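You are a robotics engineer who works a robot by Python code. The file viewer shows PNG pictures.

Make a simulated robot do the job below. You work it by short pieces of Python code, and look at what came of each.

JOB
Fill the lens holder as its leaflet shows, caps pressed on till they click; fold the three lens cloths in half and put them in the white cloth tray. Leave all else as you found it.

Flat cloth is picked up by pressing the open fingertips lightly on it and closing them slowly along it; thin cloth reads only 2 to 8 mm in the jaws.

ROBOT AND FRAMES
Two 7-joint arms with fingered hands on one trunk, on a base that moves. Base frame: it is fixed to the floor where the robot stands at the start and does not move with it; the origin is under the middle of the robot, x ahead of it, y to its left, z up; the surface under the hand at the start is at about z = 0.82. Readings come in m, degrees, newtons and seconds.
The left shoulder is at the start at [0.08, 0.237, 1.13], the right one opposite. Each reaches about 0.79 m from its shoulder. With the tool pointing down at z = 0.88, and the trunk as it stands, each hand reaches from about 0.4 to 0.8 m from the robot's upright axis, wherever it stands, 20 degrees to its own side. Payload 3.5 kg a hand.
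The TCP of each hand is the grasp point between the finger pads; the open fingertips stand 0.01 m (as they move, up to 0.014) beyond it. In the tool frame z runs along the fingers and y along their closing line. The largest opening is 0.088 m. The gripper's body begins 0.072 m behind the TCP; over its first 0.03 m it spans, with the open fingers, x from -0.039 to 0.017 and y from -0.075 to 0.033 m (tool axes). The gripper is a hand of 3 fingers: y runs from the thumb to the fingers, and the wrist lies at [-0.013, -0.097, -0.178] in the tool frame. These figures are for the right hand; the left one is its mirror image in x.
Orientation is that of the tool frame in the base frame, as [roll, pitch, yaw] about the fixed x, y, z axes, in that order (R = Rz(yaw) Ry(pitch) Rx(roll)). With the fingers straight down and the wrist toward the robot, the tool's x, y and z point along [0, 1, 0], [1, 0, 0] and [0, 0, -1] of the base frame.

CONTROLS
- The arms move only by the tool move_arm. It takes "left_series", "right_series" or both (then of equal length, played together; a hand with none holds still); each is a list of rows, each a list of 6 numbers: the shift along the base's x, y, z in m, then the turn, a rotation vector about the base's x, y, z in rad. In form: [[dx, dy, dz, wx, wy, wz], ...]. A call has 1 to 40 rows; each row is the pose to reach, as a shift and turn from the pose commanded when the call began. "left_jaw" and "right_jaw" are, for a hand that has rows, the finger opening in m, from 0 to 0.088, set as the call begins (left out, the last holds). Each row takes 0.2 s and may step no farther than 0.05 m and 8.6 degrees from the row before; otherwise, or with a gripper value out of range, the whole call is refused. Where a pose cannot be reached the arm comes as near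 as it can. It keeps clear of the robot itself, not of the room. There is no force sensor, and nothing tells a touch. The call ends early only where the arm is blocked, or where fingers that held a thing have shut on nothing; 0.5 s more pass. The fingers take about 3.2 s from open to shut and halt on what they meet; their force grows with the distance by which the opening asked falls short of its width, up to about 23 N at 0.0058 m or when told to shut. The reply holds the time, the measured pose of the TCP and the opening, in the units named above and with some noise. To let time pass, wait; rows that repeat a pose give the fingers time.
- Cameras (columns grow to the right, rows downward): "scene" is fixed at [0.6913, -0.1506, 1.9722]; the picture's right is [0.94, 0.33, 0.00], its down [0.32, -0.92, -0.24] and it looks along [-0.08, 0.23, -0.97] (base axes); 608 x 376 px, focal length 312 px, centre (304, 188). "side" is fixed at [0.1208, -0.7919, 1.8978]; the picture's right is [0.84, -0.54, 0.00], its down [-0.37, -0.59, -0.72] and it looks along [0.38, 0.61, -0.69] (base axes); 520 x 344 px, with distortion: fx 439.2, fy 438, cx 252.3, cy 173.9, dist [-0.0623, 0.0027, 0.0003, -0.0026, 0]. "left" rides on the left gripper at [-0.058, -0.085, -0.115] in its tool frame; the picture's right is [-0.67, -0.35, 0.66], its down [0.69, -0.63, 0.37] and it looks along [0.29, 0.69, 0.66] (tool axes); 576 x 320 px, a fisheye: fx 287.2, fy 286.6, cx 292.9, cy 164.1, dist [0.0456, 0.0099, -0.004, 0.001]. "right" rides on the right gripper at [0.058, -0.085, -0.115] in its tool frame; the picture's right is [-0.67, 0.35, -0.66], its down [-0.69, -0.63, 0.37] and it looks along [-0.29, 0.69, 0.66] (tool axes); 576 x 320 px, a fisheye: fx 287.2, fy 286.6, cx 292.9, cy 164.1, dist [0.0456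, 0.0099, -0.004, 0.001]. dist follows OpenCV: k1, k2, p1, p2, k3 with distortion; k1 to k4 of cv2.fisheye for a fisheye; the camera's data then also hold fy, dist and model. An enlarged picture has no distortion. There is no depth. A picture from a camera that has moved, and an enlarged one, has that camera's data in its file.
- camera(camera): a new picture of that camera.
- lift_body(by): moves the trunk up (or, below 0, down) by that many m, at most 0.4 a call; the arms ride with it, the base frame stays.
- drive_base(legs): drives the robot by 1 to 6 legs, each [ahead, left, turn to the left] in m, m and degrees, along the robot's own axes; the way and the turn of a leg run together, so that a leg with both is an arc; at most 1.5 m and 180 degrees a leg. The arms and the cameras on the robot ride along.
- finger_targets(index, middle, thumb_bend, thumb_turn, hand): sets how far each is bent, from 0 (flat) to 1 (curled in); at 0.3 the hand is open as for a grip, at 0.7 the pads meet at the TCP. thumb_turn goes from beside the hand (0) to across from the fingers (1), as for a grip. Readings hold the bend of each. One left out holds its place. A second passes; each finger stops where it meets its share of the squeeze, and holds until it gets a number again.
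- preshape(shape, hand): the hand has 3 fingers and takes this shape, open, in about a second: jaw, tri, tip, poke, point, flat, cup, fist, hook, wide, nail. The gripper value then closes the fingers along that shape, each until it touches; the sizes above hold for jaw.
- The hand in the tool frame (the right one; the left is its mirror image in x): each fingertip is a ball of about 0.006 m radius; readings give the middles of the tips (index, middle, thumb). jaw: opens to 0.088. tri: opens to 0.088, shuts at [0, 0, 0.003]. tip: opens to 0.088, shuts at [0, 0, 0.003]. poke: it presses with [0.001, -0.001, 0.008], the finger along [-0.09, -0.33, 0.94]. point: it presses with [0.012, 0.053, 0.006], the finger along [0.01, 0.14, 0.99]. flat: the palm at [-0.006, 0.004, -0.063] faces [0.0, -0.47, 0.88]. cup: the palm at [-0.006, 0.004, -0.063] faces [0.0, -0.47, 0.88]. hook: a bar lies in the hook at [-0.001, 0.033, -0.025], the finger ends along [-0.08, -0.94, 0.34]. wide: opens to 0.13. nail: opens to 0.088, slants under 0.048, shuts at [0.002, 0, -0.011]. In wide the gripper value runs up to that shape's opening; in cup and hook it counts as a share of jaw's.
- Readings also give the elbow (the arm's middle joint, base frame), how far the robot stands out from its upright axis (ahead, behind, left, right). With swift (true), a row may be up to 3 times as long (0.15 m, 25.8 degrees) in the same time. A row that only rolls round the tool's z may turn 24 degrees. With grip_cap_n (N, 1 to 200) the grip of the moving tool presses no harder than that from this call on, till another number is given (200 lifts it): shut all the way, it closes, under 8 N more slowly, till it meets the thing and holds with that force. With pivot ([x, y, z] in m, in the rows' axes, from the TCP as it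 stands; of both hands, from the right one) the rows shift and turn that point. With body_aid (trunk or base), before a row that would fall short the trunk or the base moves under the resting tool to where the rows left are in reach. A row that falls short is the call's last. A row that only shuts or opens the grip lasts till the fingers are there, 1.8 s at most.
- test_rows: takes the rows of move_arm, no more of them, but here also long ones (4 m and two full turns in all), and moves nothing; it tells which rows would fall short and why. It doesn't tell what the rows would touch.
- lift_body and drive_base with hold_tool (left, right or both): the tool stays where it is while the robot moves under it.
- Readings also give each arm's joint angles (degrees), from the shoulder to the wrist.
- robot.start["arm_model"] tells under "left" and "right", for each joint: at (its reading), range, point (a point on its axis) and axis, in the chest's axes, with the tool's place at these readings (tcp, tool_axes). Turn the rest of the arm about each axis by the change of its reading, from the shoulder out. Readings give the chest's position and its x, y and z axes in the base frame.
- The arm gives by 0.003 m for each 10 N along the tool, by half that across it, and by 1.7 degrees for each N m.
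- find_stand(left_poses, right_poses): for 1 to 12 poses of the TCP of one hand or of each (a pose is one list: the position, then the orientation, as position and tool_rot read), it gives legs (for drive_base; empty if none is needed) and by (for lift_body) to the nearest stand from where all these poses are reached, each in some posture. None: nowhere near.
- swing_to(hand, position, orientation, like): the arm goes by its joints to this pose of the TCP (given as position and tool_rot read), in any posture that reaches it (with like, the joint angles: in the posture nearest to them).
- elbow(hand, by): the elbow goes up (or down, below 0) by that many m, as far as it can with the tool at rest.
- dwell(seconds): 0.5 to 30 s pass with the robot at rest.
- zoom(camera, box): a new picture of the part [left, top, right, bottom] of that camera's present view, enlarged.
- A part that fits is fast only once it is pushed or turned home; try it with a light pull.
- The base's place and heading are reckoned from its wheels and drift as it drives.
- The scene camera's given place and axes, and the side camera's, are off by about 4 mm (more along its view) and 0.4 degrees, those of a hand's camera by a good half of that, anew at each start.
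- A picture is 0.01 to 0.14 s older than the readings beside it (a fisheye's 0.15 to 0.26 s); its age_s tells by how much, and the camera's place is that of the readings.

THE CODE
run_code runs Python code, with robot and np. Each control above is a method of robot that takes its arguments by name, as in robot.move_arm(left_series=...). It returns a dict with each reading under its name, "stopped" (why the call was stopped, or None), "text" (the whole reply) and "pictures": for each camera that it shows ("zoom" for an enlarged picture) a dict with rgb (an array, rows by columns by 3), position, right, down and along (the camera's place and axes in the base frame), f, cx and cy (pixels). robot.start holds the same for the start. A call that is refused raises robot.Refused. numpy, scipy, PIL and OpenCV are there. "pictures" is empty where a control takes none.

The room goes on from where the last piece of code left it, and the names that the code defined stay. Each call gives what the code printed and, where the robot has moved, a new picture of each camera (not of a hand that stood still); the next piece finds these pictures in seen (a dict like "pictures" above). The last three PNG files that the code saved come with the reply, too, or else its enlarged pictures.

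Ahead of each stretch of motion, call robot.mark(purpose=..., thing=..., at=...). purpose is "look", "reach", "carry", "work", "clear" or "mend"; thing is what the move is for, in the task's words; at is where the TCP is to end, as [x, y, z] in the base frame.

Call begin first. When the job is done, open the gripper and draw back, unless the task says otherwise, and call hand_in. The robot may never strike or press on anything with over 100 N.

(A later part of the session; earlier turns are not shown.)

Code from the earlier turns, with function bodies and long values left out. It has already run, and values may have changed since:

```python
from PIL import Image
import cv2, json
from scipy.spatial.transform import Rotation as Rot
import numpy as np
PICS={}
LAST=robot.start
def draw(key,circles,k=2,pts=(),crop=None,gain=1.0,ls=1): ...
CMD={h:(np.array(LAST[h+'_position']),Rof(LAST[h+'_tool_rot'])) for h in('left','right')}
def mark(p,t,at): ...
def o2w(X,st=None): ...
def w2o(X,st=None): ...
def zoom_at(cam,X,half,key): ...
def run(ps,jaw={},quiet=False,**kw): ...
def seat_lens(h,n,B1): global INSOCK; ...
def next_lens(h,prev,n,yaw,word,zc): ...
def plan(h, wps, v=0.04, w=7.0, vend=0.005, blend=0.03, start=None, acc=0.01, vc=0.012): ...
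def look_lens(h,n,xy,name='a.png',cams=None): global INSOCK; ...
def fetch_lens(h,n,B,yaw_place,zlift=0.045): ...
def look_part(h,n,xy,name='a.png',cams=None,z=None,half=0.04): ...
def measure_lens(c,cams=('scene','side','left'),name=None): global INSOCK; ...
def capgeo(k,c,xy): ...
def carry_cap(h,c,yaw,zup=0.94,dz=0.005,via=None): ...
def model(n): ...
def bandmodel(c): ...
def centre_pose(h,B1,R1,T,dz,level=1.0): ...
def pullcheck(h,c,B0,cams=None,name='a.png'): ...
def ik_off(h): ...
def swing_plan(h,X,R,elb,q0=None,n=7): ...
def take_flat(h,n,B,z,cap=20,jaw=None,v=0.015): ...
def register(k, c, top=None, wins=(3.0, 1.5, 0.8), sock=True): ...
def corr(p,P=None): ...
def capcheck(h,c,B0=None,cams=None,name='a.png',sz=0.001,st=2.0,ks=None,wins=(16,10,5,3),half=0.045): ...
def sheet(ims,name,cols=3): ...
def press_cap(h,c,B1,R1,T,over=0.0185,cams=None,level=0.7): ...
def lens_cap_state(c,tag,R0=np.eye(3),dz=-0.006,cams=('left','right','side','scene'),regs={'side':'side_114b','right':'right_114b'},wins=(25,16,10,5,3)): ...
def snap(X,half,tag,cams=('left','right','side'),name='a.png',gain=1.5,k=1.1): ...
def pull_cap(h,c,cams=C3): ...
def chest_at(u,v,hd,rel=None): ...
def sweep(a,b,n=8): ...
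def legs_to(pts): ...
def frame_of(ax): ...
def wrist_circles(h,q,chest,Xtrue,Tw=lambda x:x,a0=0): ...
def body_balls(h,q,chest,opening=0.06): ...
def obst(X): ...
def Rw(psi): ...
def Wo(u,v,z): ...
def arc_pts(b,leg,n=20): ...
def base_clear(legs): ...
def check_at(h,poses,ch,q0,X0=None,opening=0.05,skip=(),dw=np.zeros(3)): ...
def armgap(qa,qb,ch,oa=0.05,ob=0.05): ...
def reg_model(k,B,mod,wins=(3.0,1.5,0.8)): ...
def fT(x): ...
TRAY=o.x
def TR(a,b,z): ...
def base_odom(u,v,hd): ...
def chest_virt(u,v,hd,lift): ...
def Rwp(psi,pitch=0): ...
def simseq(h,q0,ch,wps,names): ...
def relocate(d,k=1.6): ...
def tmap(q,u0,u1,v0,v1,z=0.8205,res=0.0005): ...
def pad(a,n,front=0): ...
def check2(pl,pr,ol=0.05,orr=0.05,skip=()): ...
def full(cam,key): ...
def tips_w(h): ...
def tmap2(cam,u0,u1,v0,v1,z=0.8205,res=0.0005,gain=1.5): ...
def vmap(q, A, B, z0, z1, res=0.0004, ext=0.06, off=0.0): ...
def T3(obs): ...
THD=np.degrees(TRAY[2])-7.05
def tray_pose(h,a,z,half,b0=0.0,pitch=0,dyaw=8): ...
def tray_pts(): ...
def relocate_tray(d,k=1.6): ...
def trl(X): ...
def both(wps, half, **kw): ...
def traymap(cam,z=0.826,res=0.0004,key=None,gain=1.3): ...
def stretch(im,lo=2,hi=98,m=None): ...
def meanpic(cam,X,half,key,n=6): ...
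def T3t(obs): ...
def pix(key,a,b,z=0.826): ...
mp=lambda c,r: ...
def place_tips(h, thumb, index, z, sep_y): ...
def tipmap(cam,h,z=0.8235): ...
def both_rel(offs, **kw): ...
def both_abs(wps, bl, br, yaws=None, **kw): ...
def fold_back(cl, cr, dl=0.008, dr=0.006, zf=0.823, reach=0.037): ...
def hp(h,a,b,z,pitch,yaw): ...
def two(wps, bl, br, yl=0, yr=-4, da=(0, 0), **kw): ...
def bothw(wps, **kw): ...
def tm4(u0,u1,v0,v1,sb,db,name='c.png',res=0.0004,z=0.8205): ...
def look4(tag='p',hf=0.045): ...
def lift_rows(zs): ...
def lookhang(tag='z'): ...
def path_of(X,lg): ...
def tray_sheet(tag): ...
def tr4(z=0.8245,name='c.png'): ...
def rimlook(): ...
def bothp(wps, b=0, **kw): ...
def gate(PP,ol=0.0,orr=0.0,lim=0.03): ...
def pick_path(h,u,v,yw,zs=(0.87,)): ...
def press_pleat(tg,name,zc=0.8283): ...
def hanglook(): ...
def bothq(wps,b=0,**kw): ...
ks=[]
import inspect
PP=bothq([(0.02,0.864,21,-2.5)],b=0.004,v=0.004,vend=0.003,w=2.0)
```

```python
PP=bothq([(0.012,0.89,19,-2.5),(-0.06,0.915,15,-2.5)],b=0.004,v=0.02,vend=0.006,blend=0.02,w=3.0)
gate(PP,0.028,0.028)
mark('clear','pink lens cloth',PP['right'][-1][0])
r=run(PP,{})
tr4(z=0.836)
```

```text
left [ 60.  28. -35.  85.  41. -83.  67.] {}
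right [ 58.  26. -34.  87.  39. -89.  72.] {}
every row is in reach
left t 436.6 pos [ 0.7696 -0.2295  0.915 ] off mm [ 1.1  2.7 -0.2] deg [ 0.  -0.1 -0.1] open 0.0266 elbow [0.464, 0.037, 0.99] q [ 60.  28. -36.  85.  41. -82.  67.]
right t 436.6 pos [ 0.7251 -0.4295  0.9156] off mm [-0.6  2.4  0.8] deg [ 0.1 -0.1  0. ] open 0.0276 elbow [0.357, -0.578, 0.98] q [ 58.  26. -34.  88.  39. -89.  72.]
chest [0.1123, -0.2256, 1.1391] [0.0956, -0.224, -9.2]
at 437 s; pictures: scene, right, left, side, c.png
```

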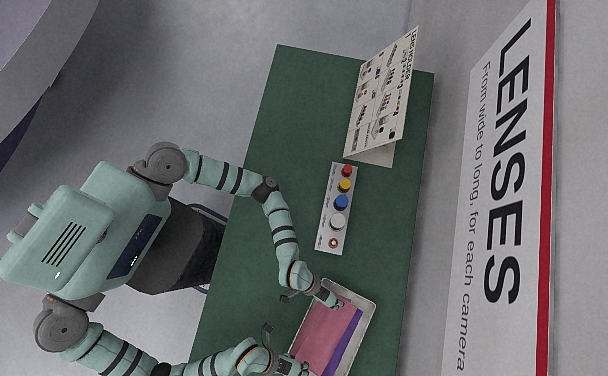

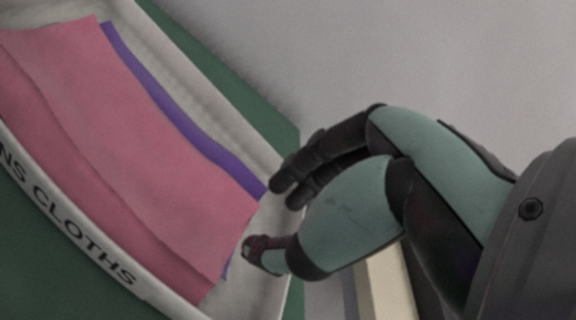

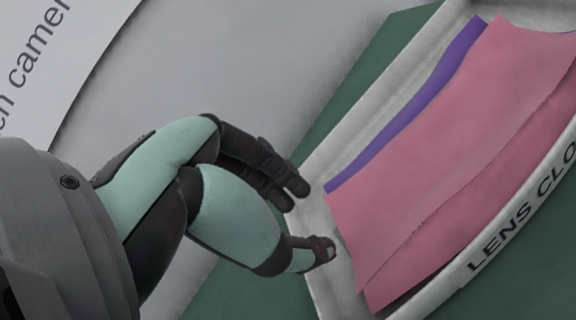

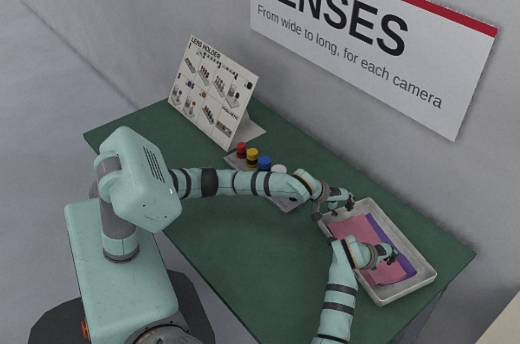

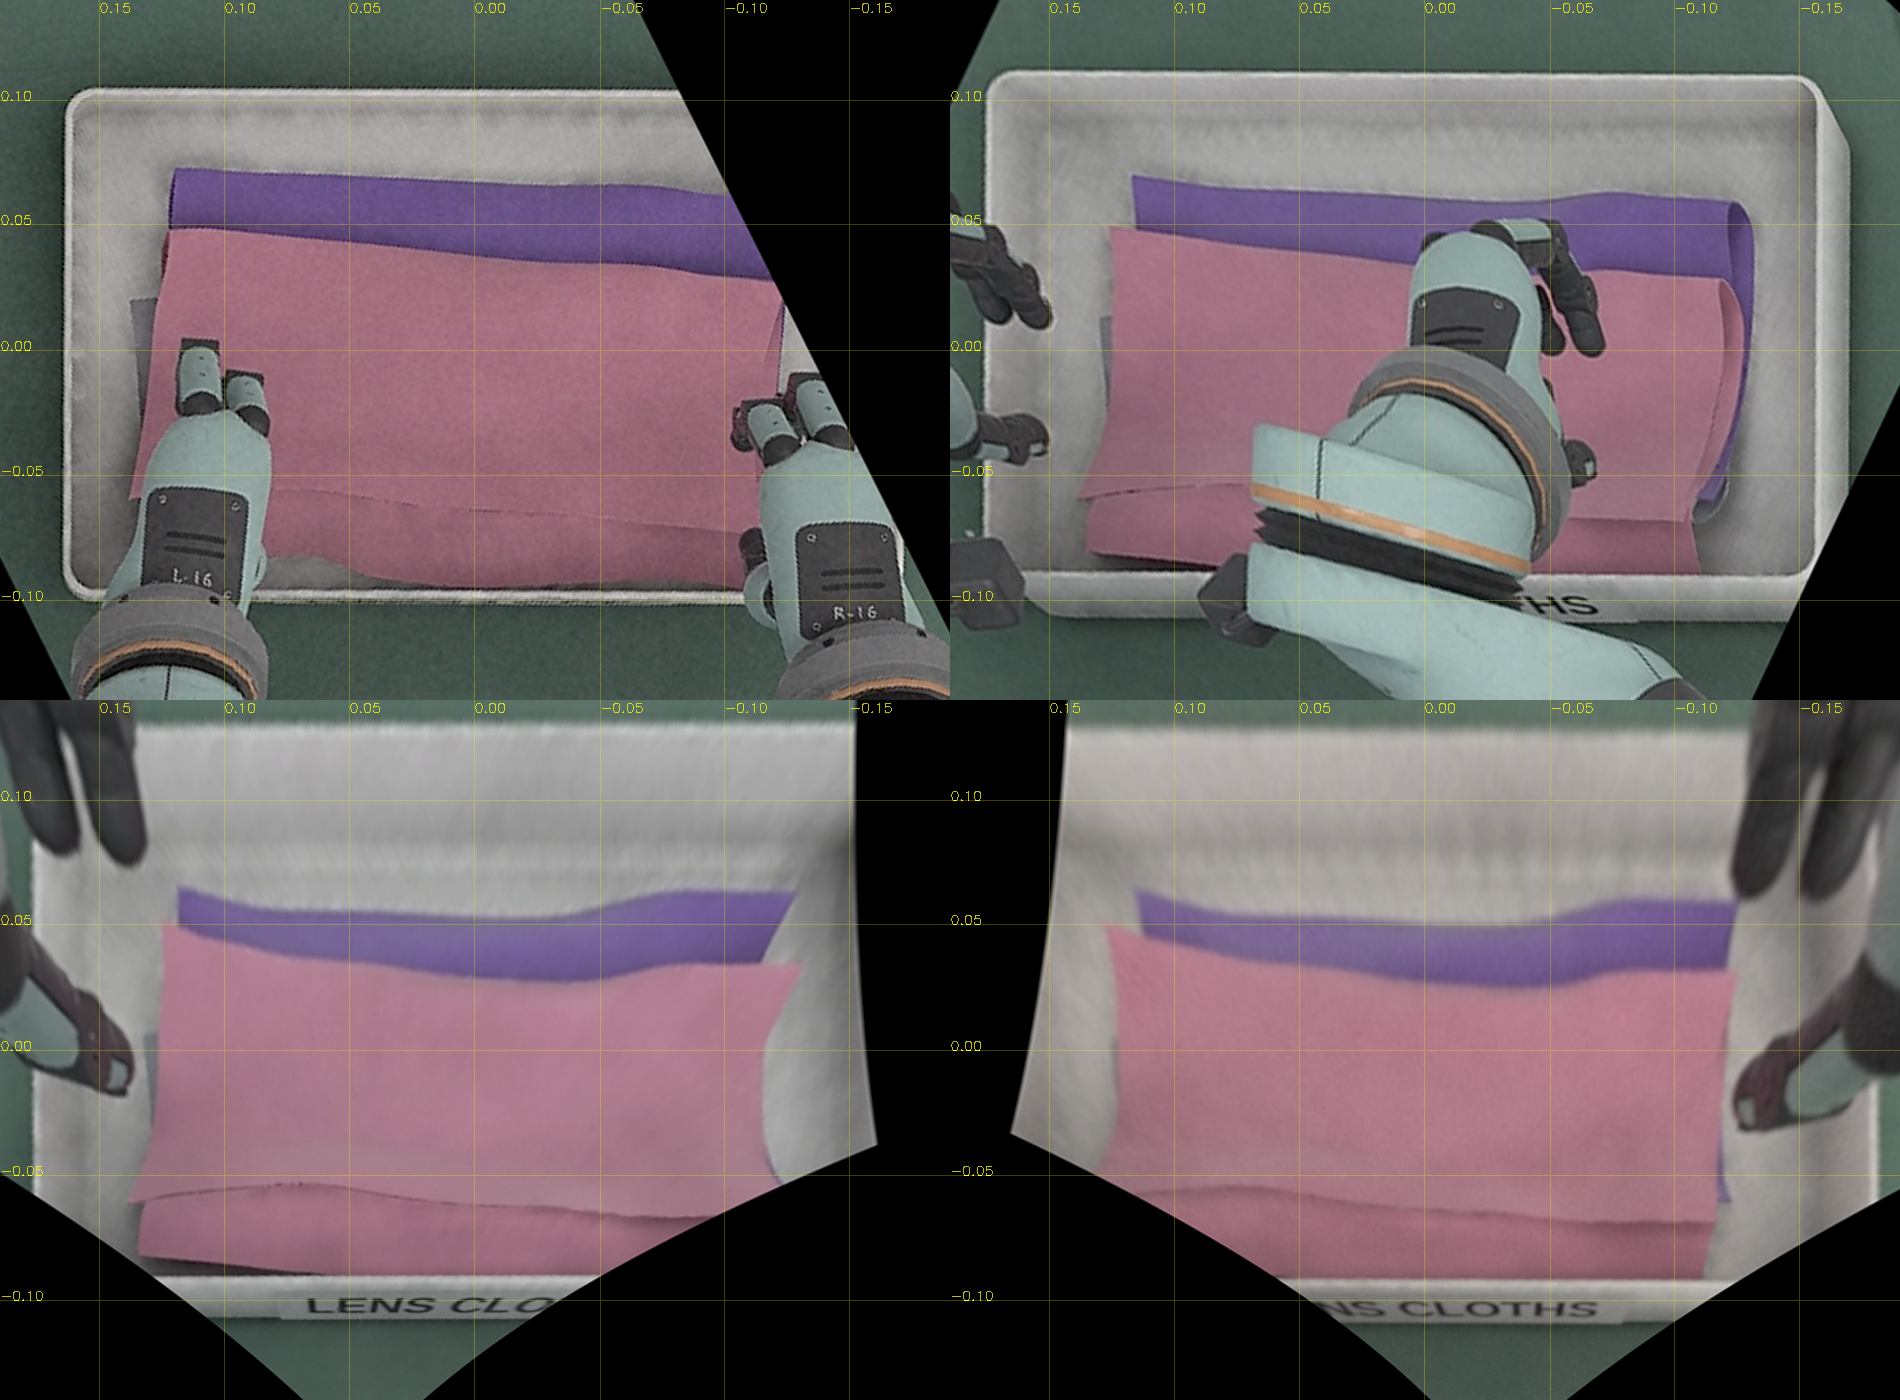

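```python
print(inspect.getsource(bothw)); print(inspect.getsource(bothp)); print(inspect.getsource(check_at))
for h in ('left','right'):
    print(h,np.round(trl(o2w(LAST[h+'_position'])),4), LAST[h+'_bend'])
    ft=LAST[h+'_fingertips']; print(ft)
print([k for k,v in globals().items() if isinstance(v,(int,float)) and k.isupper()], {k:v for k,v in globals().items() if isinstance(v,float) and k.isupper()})
print(TRAY)
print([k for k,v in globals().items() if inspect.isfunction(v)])
```

```text
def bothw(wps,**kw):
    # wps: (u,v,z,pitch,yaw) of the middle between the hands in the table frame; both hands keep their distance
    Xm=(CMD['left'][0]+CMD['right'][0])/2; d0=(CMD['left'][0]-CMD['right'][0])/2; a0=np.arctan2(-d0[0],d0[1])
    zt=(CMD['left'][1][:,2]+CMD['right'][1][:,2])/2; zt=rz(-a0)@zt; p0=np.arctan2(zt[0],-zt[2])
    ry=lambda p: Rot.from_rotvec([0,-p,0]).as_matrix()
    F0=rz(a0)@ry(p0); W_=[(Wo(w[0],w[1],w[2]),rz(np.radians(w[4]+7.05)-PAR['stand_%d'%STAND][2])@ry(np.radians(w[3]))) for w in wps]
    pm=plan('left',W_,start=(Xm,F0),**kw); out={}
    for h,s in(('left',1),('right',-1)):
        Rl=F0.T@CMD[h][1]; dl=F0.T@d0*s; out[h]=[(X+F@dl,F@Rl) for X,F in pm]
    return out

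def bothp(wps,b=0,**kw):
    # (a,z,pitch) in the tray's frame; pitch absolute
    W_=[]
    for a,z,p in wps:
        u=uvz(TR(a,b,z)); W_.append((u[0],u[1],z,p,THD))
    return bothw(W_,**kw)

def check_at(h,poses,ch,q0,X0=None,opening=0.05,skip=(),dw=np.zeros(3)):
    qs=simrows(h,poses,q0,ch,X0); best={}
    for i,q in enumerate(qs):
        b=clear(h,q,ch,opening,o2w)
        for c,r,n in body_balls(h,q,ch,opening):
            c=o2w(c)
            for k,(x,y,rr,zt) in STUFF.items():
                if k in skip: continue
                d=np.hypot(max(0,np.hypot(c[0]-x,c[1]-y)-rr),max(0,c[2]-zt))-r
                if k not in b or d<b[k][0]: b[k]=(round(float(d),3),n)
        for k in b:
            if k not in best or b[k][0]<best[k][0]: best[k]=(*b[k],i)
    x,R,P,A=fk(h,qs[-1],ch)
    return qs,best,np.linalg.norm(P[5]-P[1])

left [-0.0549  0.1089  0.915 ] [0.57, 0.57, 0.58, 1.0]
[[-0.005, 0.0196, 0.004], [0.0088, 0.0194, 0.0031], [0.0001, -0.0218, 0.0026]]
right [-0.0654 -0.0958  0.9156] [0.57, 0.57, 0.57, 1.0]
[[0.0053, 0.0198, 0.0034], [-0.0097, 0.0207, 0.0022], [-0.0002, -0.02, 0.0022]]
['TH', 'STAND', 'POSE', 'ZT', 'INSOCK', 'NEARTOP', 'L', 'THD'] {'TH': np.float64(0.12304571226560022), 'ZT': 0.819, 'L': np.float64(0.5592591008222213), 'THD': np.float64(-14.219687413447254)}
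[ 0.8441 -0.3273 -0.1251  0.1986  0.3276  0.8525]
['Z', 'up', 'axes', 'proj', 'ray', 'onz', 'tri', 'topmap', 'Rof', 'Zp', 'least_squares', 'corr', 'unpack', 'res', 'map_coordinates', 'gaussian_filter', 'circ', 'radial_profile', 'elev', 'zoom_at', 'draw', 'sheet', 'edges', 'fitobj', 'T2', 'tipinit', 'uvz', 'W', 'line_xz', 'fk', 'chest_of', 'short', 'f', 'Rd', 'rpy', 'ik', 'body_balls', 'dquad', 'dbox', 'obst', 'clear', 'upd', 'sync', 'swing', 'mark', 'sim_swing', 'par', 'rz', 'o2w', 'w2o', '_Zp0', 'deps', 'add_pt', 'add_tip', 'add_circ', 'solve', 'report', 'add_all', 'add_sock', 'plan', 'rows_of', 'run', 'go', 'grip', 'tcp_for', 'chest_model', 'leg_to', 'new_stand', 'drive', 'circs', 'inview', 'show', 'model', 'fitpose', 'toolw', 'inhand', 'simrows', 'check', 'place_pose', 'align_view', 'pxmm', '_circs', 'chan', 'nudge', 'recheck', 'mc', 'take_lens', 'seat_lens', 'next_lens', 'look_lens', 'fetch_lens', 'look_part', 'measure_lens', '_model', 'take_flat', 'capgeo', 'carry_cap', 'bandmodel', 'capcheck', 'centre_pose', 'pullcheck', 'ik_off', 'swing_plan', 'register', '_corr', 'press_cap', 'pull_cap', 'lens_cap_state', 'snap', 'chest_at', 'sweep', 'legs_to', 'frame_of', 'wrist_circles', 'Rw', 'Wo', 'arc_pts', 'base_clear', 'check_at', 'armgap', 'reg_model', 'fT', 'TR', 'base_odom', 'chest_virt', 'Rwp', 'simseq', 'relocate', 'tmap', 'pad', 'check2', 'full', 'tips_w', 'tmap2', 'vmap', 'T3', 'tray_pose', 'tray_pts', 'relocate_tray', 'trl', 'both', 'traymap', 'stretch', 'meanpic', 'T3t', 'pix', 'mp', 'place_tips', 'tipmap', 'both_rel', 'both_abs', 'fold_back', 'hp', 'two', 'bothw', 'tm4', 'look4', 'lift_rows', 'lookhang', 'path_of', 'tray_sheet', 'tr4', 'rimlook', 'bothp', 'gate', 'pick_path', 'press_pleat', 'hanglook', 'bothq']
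at 437 s; pictures: none, as the robot has not moved
```

```python
ims=[]
zoom_at('side',TR(-0.03,-0.11,0.835),0.06,'zs_r'); zoom_at('side',TR(-0.03,0.125,0.835),0.06,'zs_l')
zoom_at('left',TR(-0.04,0.125,0.835),0.05,'zl_l'); zoom_at('right',TR(-0.04,-0.11,0.835),0.05,'zr_r')
def rs(k,w=800,h=560):
    im=PICS[k]['rgb']; return (255*(cv2.resize(im,(w,int(w*im.shape[0]/im.shape[1])),interpolation=cv2.INTER_CUBIC)/255.)**(1/1.4)).astype(np.uint8)
cv=np.zeros((1120,1600,3),np.uint8)
for i,k in enumerate(('zs_l','zs_r','zl_l','zr_r')):
    im=rs(k)[:560]; cv[(i//2)*560:(i//2)*560+im.shape[0],(i%2)*800:(i%2)*800+800]=im; print(k,PICS[k]['rgb'].shape)
Image.fromarray(cv).save('c.png')
```

```text
zs_l (347, 520, 3)
zs_r (347, 520, 3)
zl_l (576, 576, 3)
zr_r (576, 576, 3)
at 437 s; pictures: c.png
```

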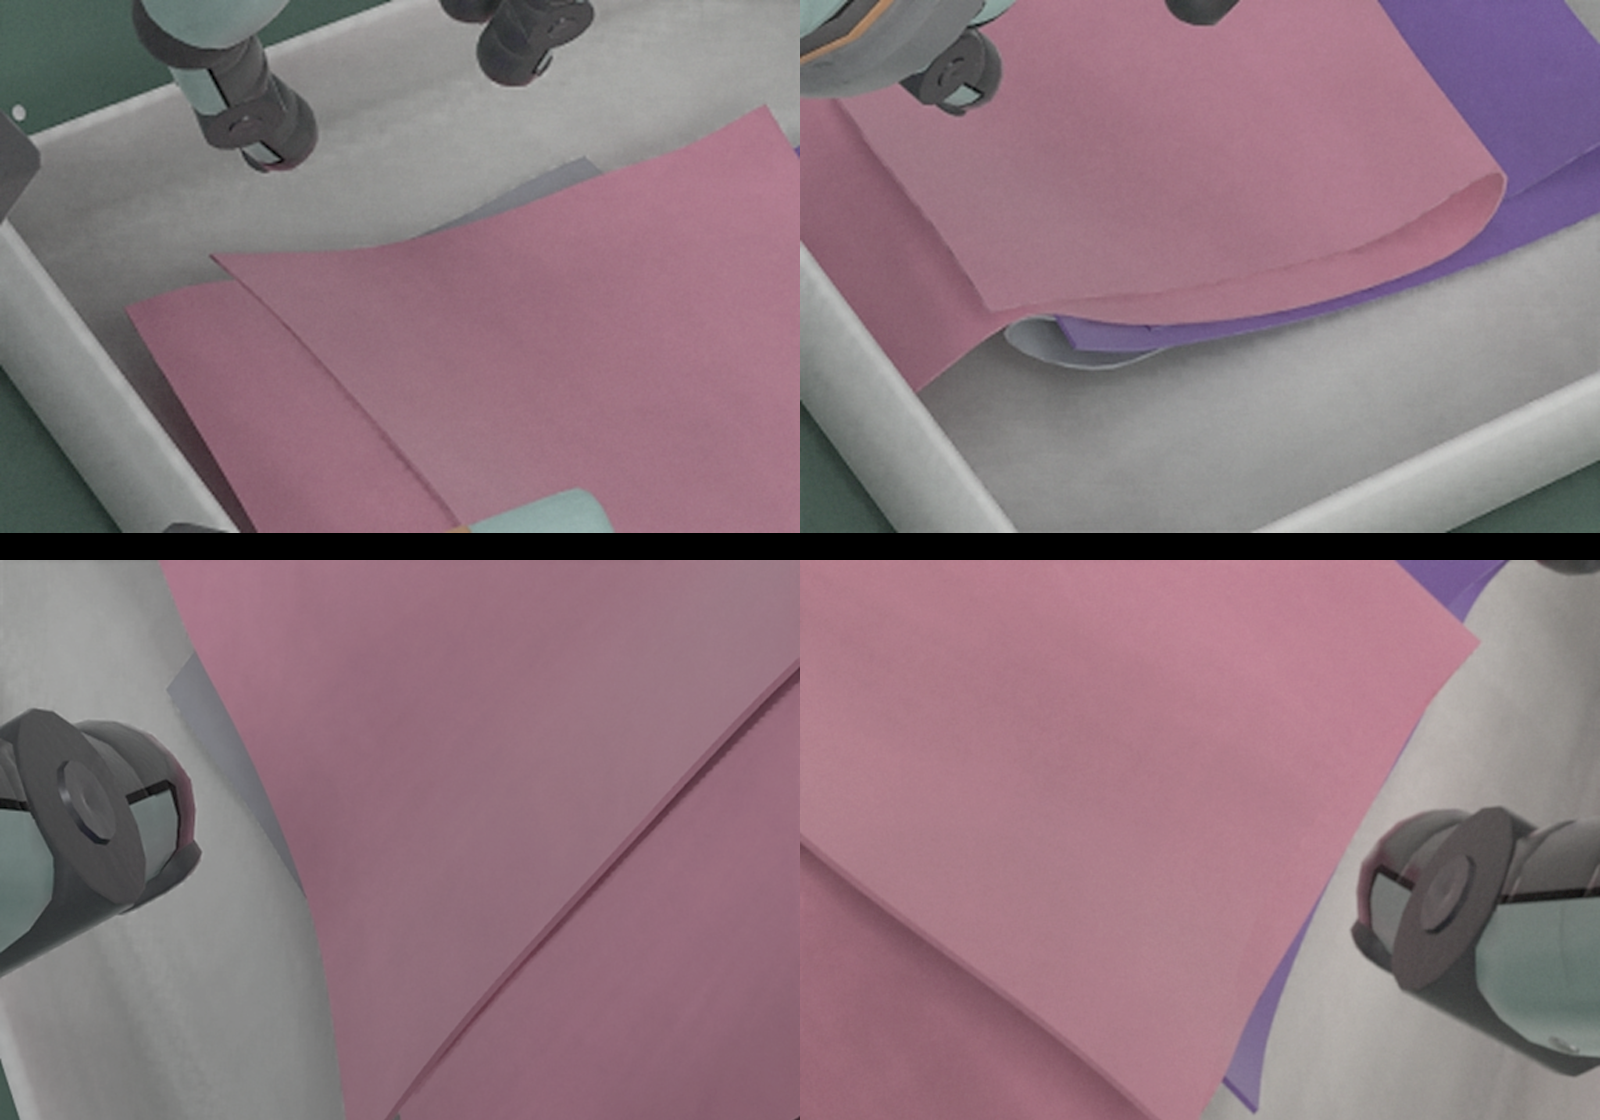

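```python
def thumb_path(h,pts,pitch=13,yaw=-2.5,**kw):
    R=Rwp(THD+yaw,pitch); off=np.array(LAST[h+'_position'])-CMD[h][0]; t=np.array(LAST[h+'_fingertips'][2])
    return plan(h,[(w2o(TR(*p))-R@t-off,R) for p in pts],**kw)
for h in ('left','right'):
    print(h, np.round(np.degrees((Rot.from_matrix(Rwp(THD-2.5,13))*Rot.from_matrix(CMD[h][1]).inv()).as_rotvec()),1))
ZS=0.8362
A0={'left':(-0.025,0.097),'right':(-0.035,-0.087)}
PP={h:thumb_path(h,[(a+0.002,b,0.868),(a,b,ZS)],v=0.018,vend=0.003,blend=0.02) for h,(a,b) in A0.items()}
n=max(len(p) for p in PP.values()); PP={h:p+[p[-1]]*(n-len(p)) for h,p in PP.items()}
D=w2o(TR(-1,0.04,0))-w2o(TR(0,0,0)); D/=np.linalg.norm(D)
P2={h:[(PP[h][-1][0]+D*s,PP[h][-1][1]) for s in(0.001,0.003,0.0055,0.008,0.010)] for h in PP}
gate({h:PP[h]+P2[h] for h in PP},0.028,0.028)
print(n,[np.round(trl(o2w(PP[h][-1][0])),4) for h in PP])
```

```text
left [-0.4  2.3  2.4]
right [ 0.9  1.8 -3.5]
left [ 64.  21. -40.  62.  34. -66.  63.] {}
right [ 62.  20. -39.  65.  31. -72.  71.] {}
every row is in reach
9 [array([-0.005 ,  0.0932,  0.8438]), array([-0.0151, -0.0899,  0.842 ])]
at 437 s; pictures: scene, side
```

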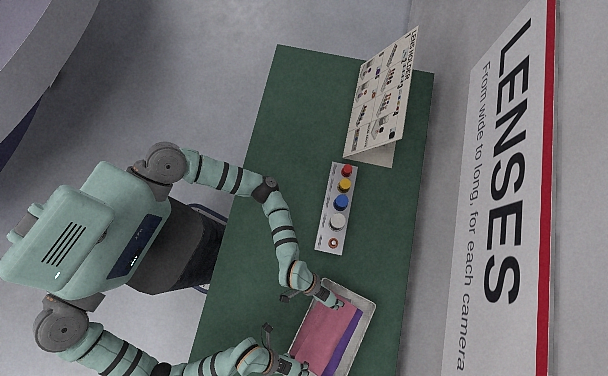

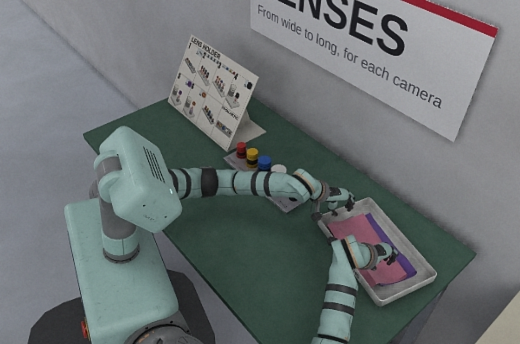

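```python
mark('reach','pink lens cloth',PP['right'][-1][0])
r=run(PP,{})
for h in PP: print(h,[np.round(trl(t),4) for t in tips_w(h)])
def four(name='c.png'):
    zoom_at('side',TR(-0.03,-0.10,0.835),0.07,'zs_r'); zoom_at('side',TR(-0.03,0.11,0.835),0.07,'zs_l')
    full('left','zl_l'); full('right','zr_r')
    cv=np.zeros((1000,1600,3),np.uint8)
    for i,k in enumerate(('zs_l','zs_r','zl_l','zr_r')):
        im=rs(k)[:540 if i<2 else 460]; cv[(i//2)*540:(i//2)*540+im.shape[0],(i%2)*800:(i%2)*800+800]=im
    Image.fromarray(cv).save(name)
four('d.png'); tr4(z=0.835)
```

```text
left t 438.6 pos [ 0.8176 -0.2506  0.8433] off mm [ 1.4  2.7 -0.5] deg [-0.  -0.1 -0.2] open 0.0266 elbow [0.47, -0.017, 0.998] q [ 65.  20. -40.  58.  33. -63.  61.]
right t 438.6 pos [ 0.7756 -0.4299  0.8425] off mm [-0.2  2.2  0.5] deg [-0.2 -0.2  0.1] open 0.0276 elbow [0.378, -0.537, 0.987] q [ 63.  19. -39.  62.  30. -70.  70.]
chest [0.1127, -0.2256, 1.1391] [0.0956, -0.224, -9.2]
left [array([0.0157, 0.0901, 0.8438]), array([0.0159, 0.1039, 0.8447]), array([-0.0247,  0.0971,  0.8358])]
right [array([ 0.0047, -0.0833,  0.8437]), array([ 0.0047, -0.0983,  0.8451]), array([-0.0345, -0.0872,  0.8358])]
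at 439 s; pictures: scene, right, left, side, d.png, c.png
```

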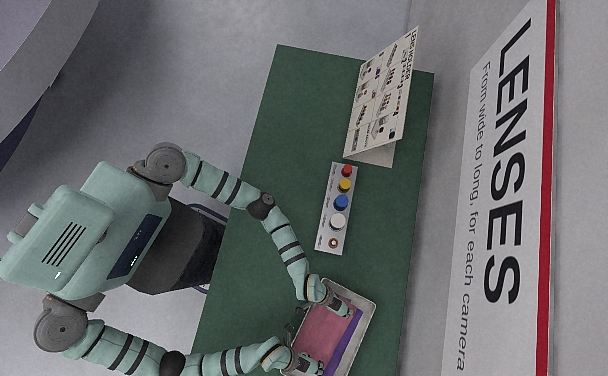

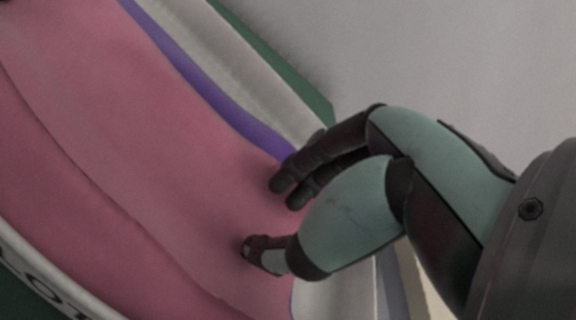

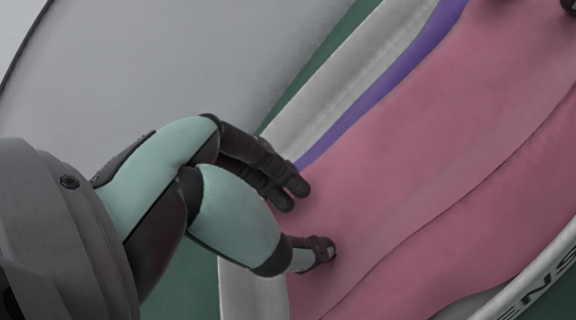

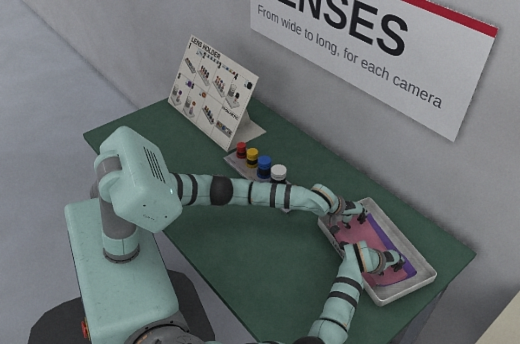

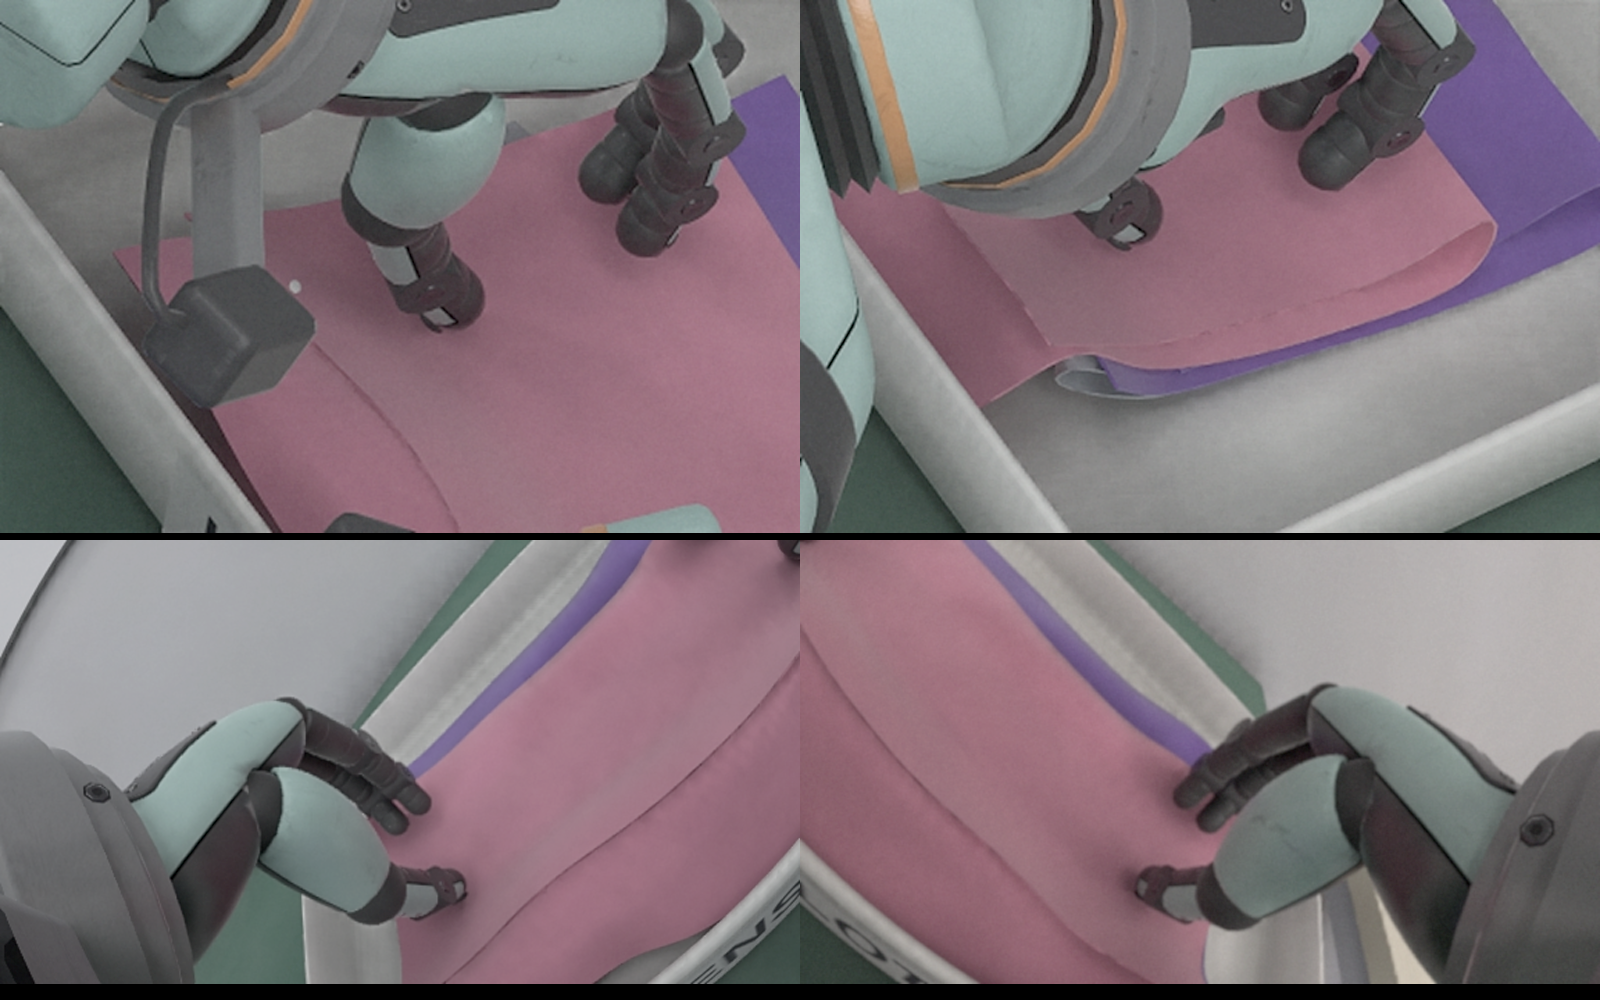

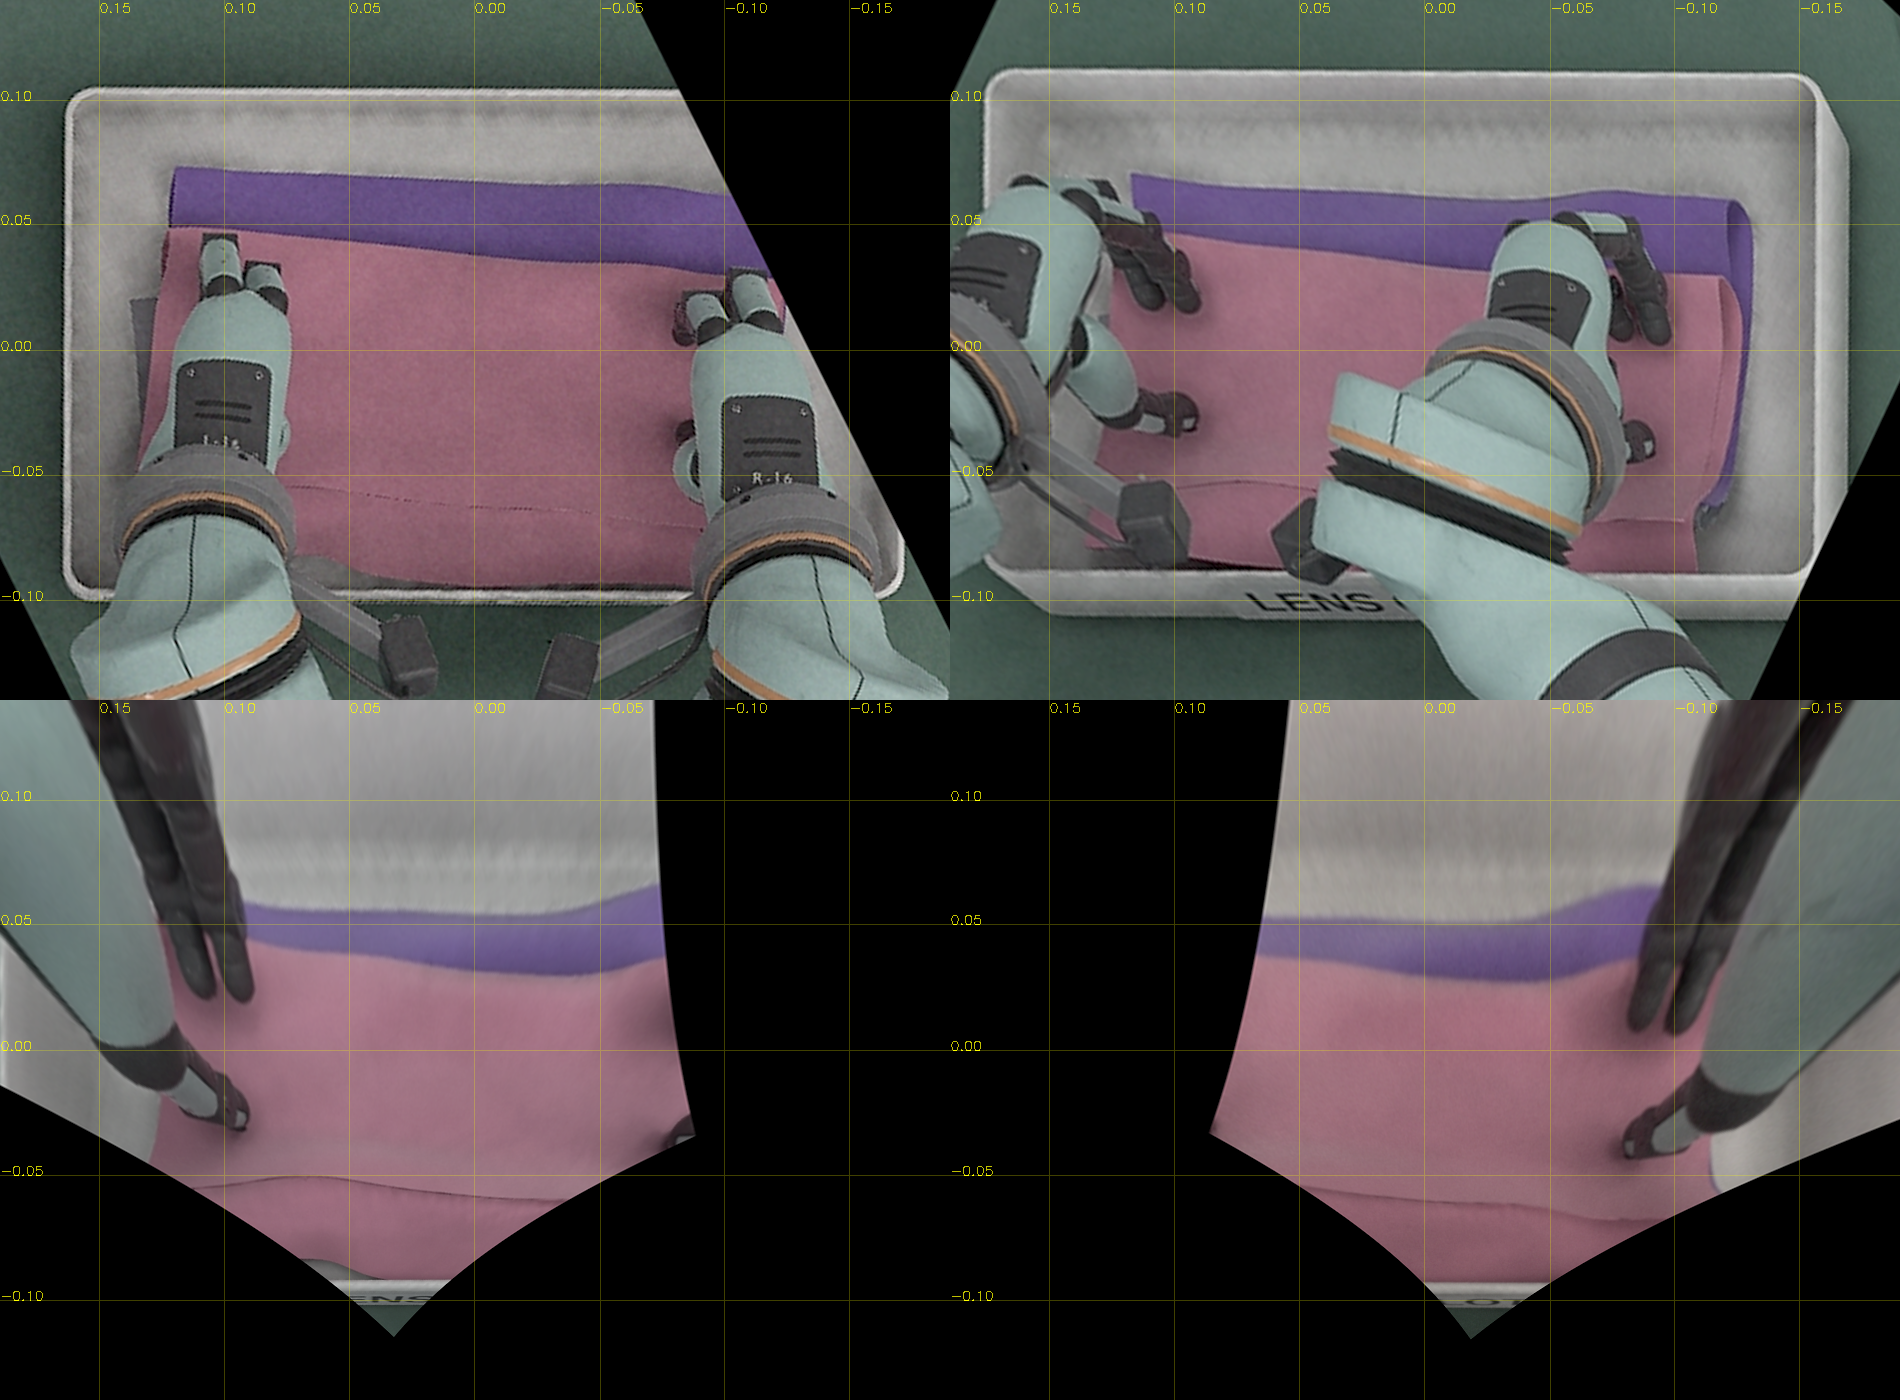

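```python
P2={h:[(CMD[h][0]+D*s-np.array([0,0,0.0006]),CMD[h][1]) for s in(0.0005,0.0025,0.005,0.0075,0.010)] for h in PP}
mark('work','pink lens cloth',P2['right'][-1][0])
r=run(P2,{})
for h in PP: print(h,[np.round(trl(t),4) for t in tips_w(h)])
four('d.png'); tr4(z=0.835)
```

```text
left t 440.2 pos [ 0.8069 -0.2489  0.8432] off mm [ 0.5  2.3 -0. ] deg [ 0.1 -0.2 -0.2] open 0.0273 elbow [0.466, -0.009, 0.99] q [ 63.  21. -39.  62.  33. -65.  62.]
right t 440.2 pos [ 0.7661 -0.4274  0.8422] off mm [0.1 2.7 0.8] deg [-0.2 -0.2  0.1] open 0.0283 elbow [0.372, -0.541, 0.98] q [ 61.  19. -38.  66.  29. -73.  71.]
chest [0.1126, -0.2257, 1.139] [0.0956, -0.224, -9.2]
left [array([0.0048, 0.09  , 0.8438]), array([0.0051, 0.1038, 0.8446]), array([-0.0337,  0.0962,  0.8357])]
right [array([-0.0051, -0.0824,  0.8434]), array([-0.0051, -0.0974,  0.8448]), array([-0.0452, -0.0863,  0.8361])]
at 440 s; pictures: scene, right, left, side, d.png, c.png
```

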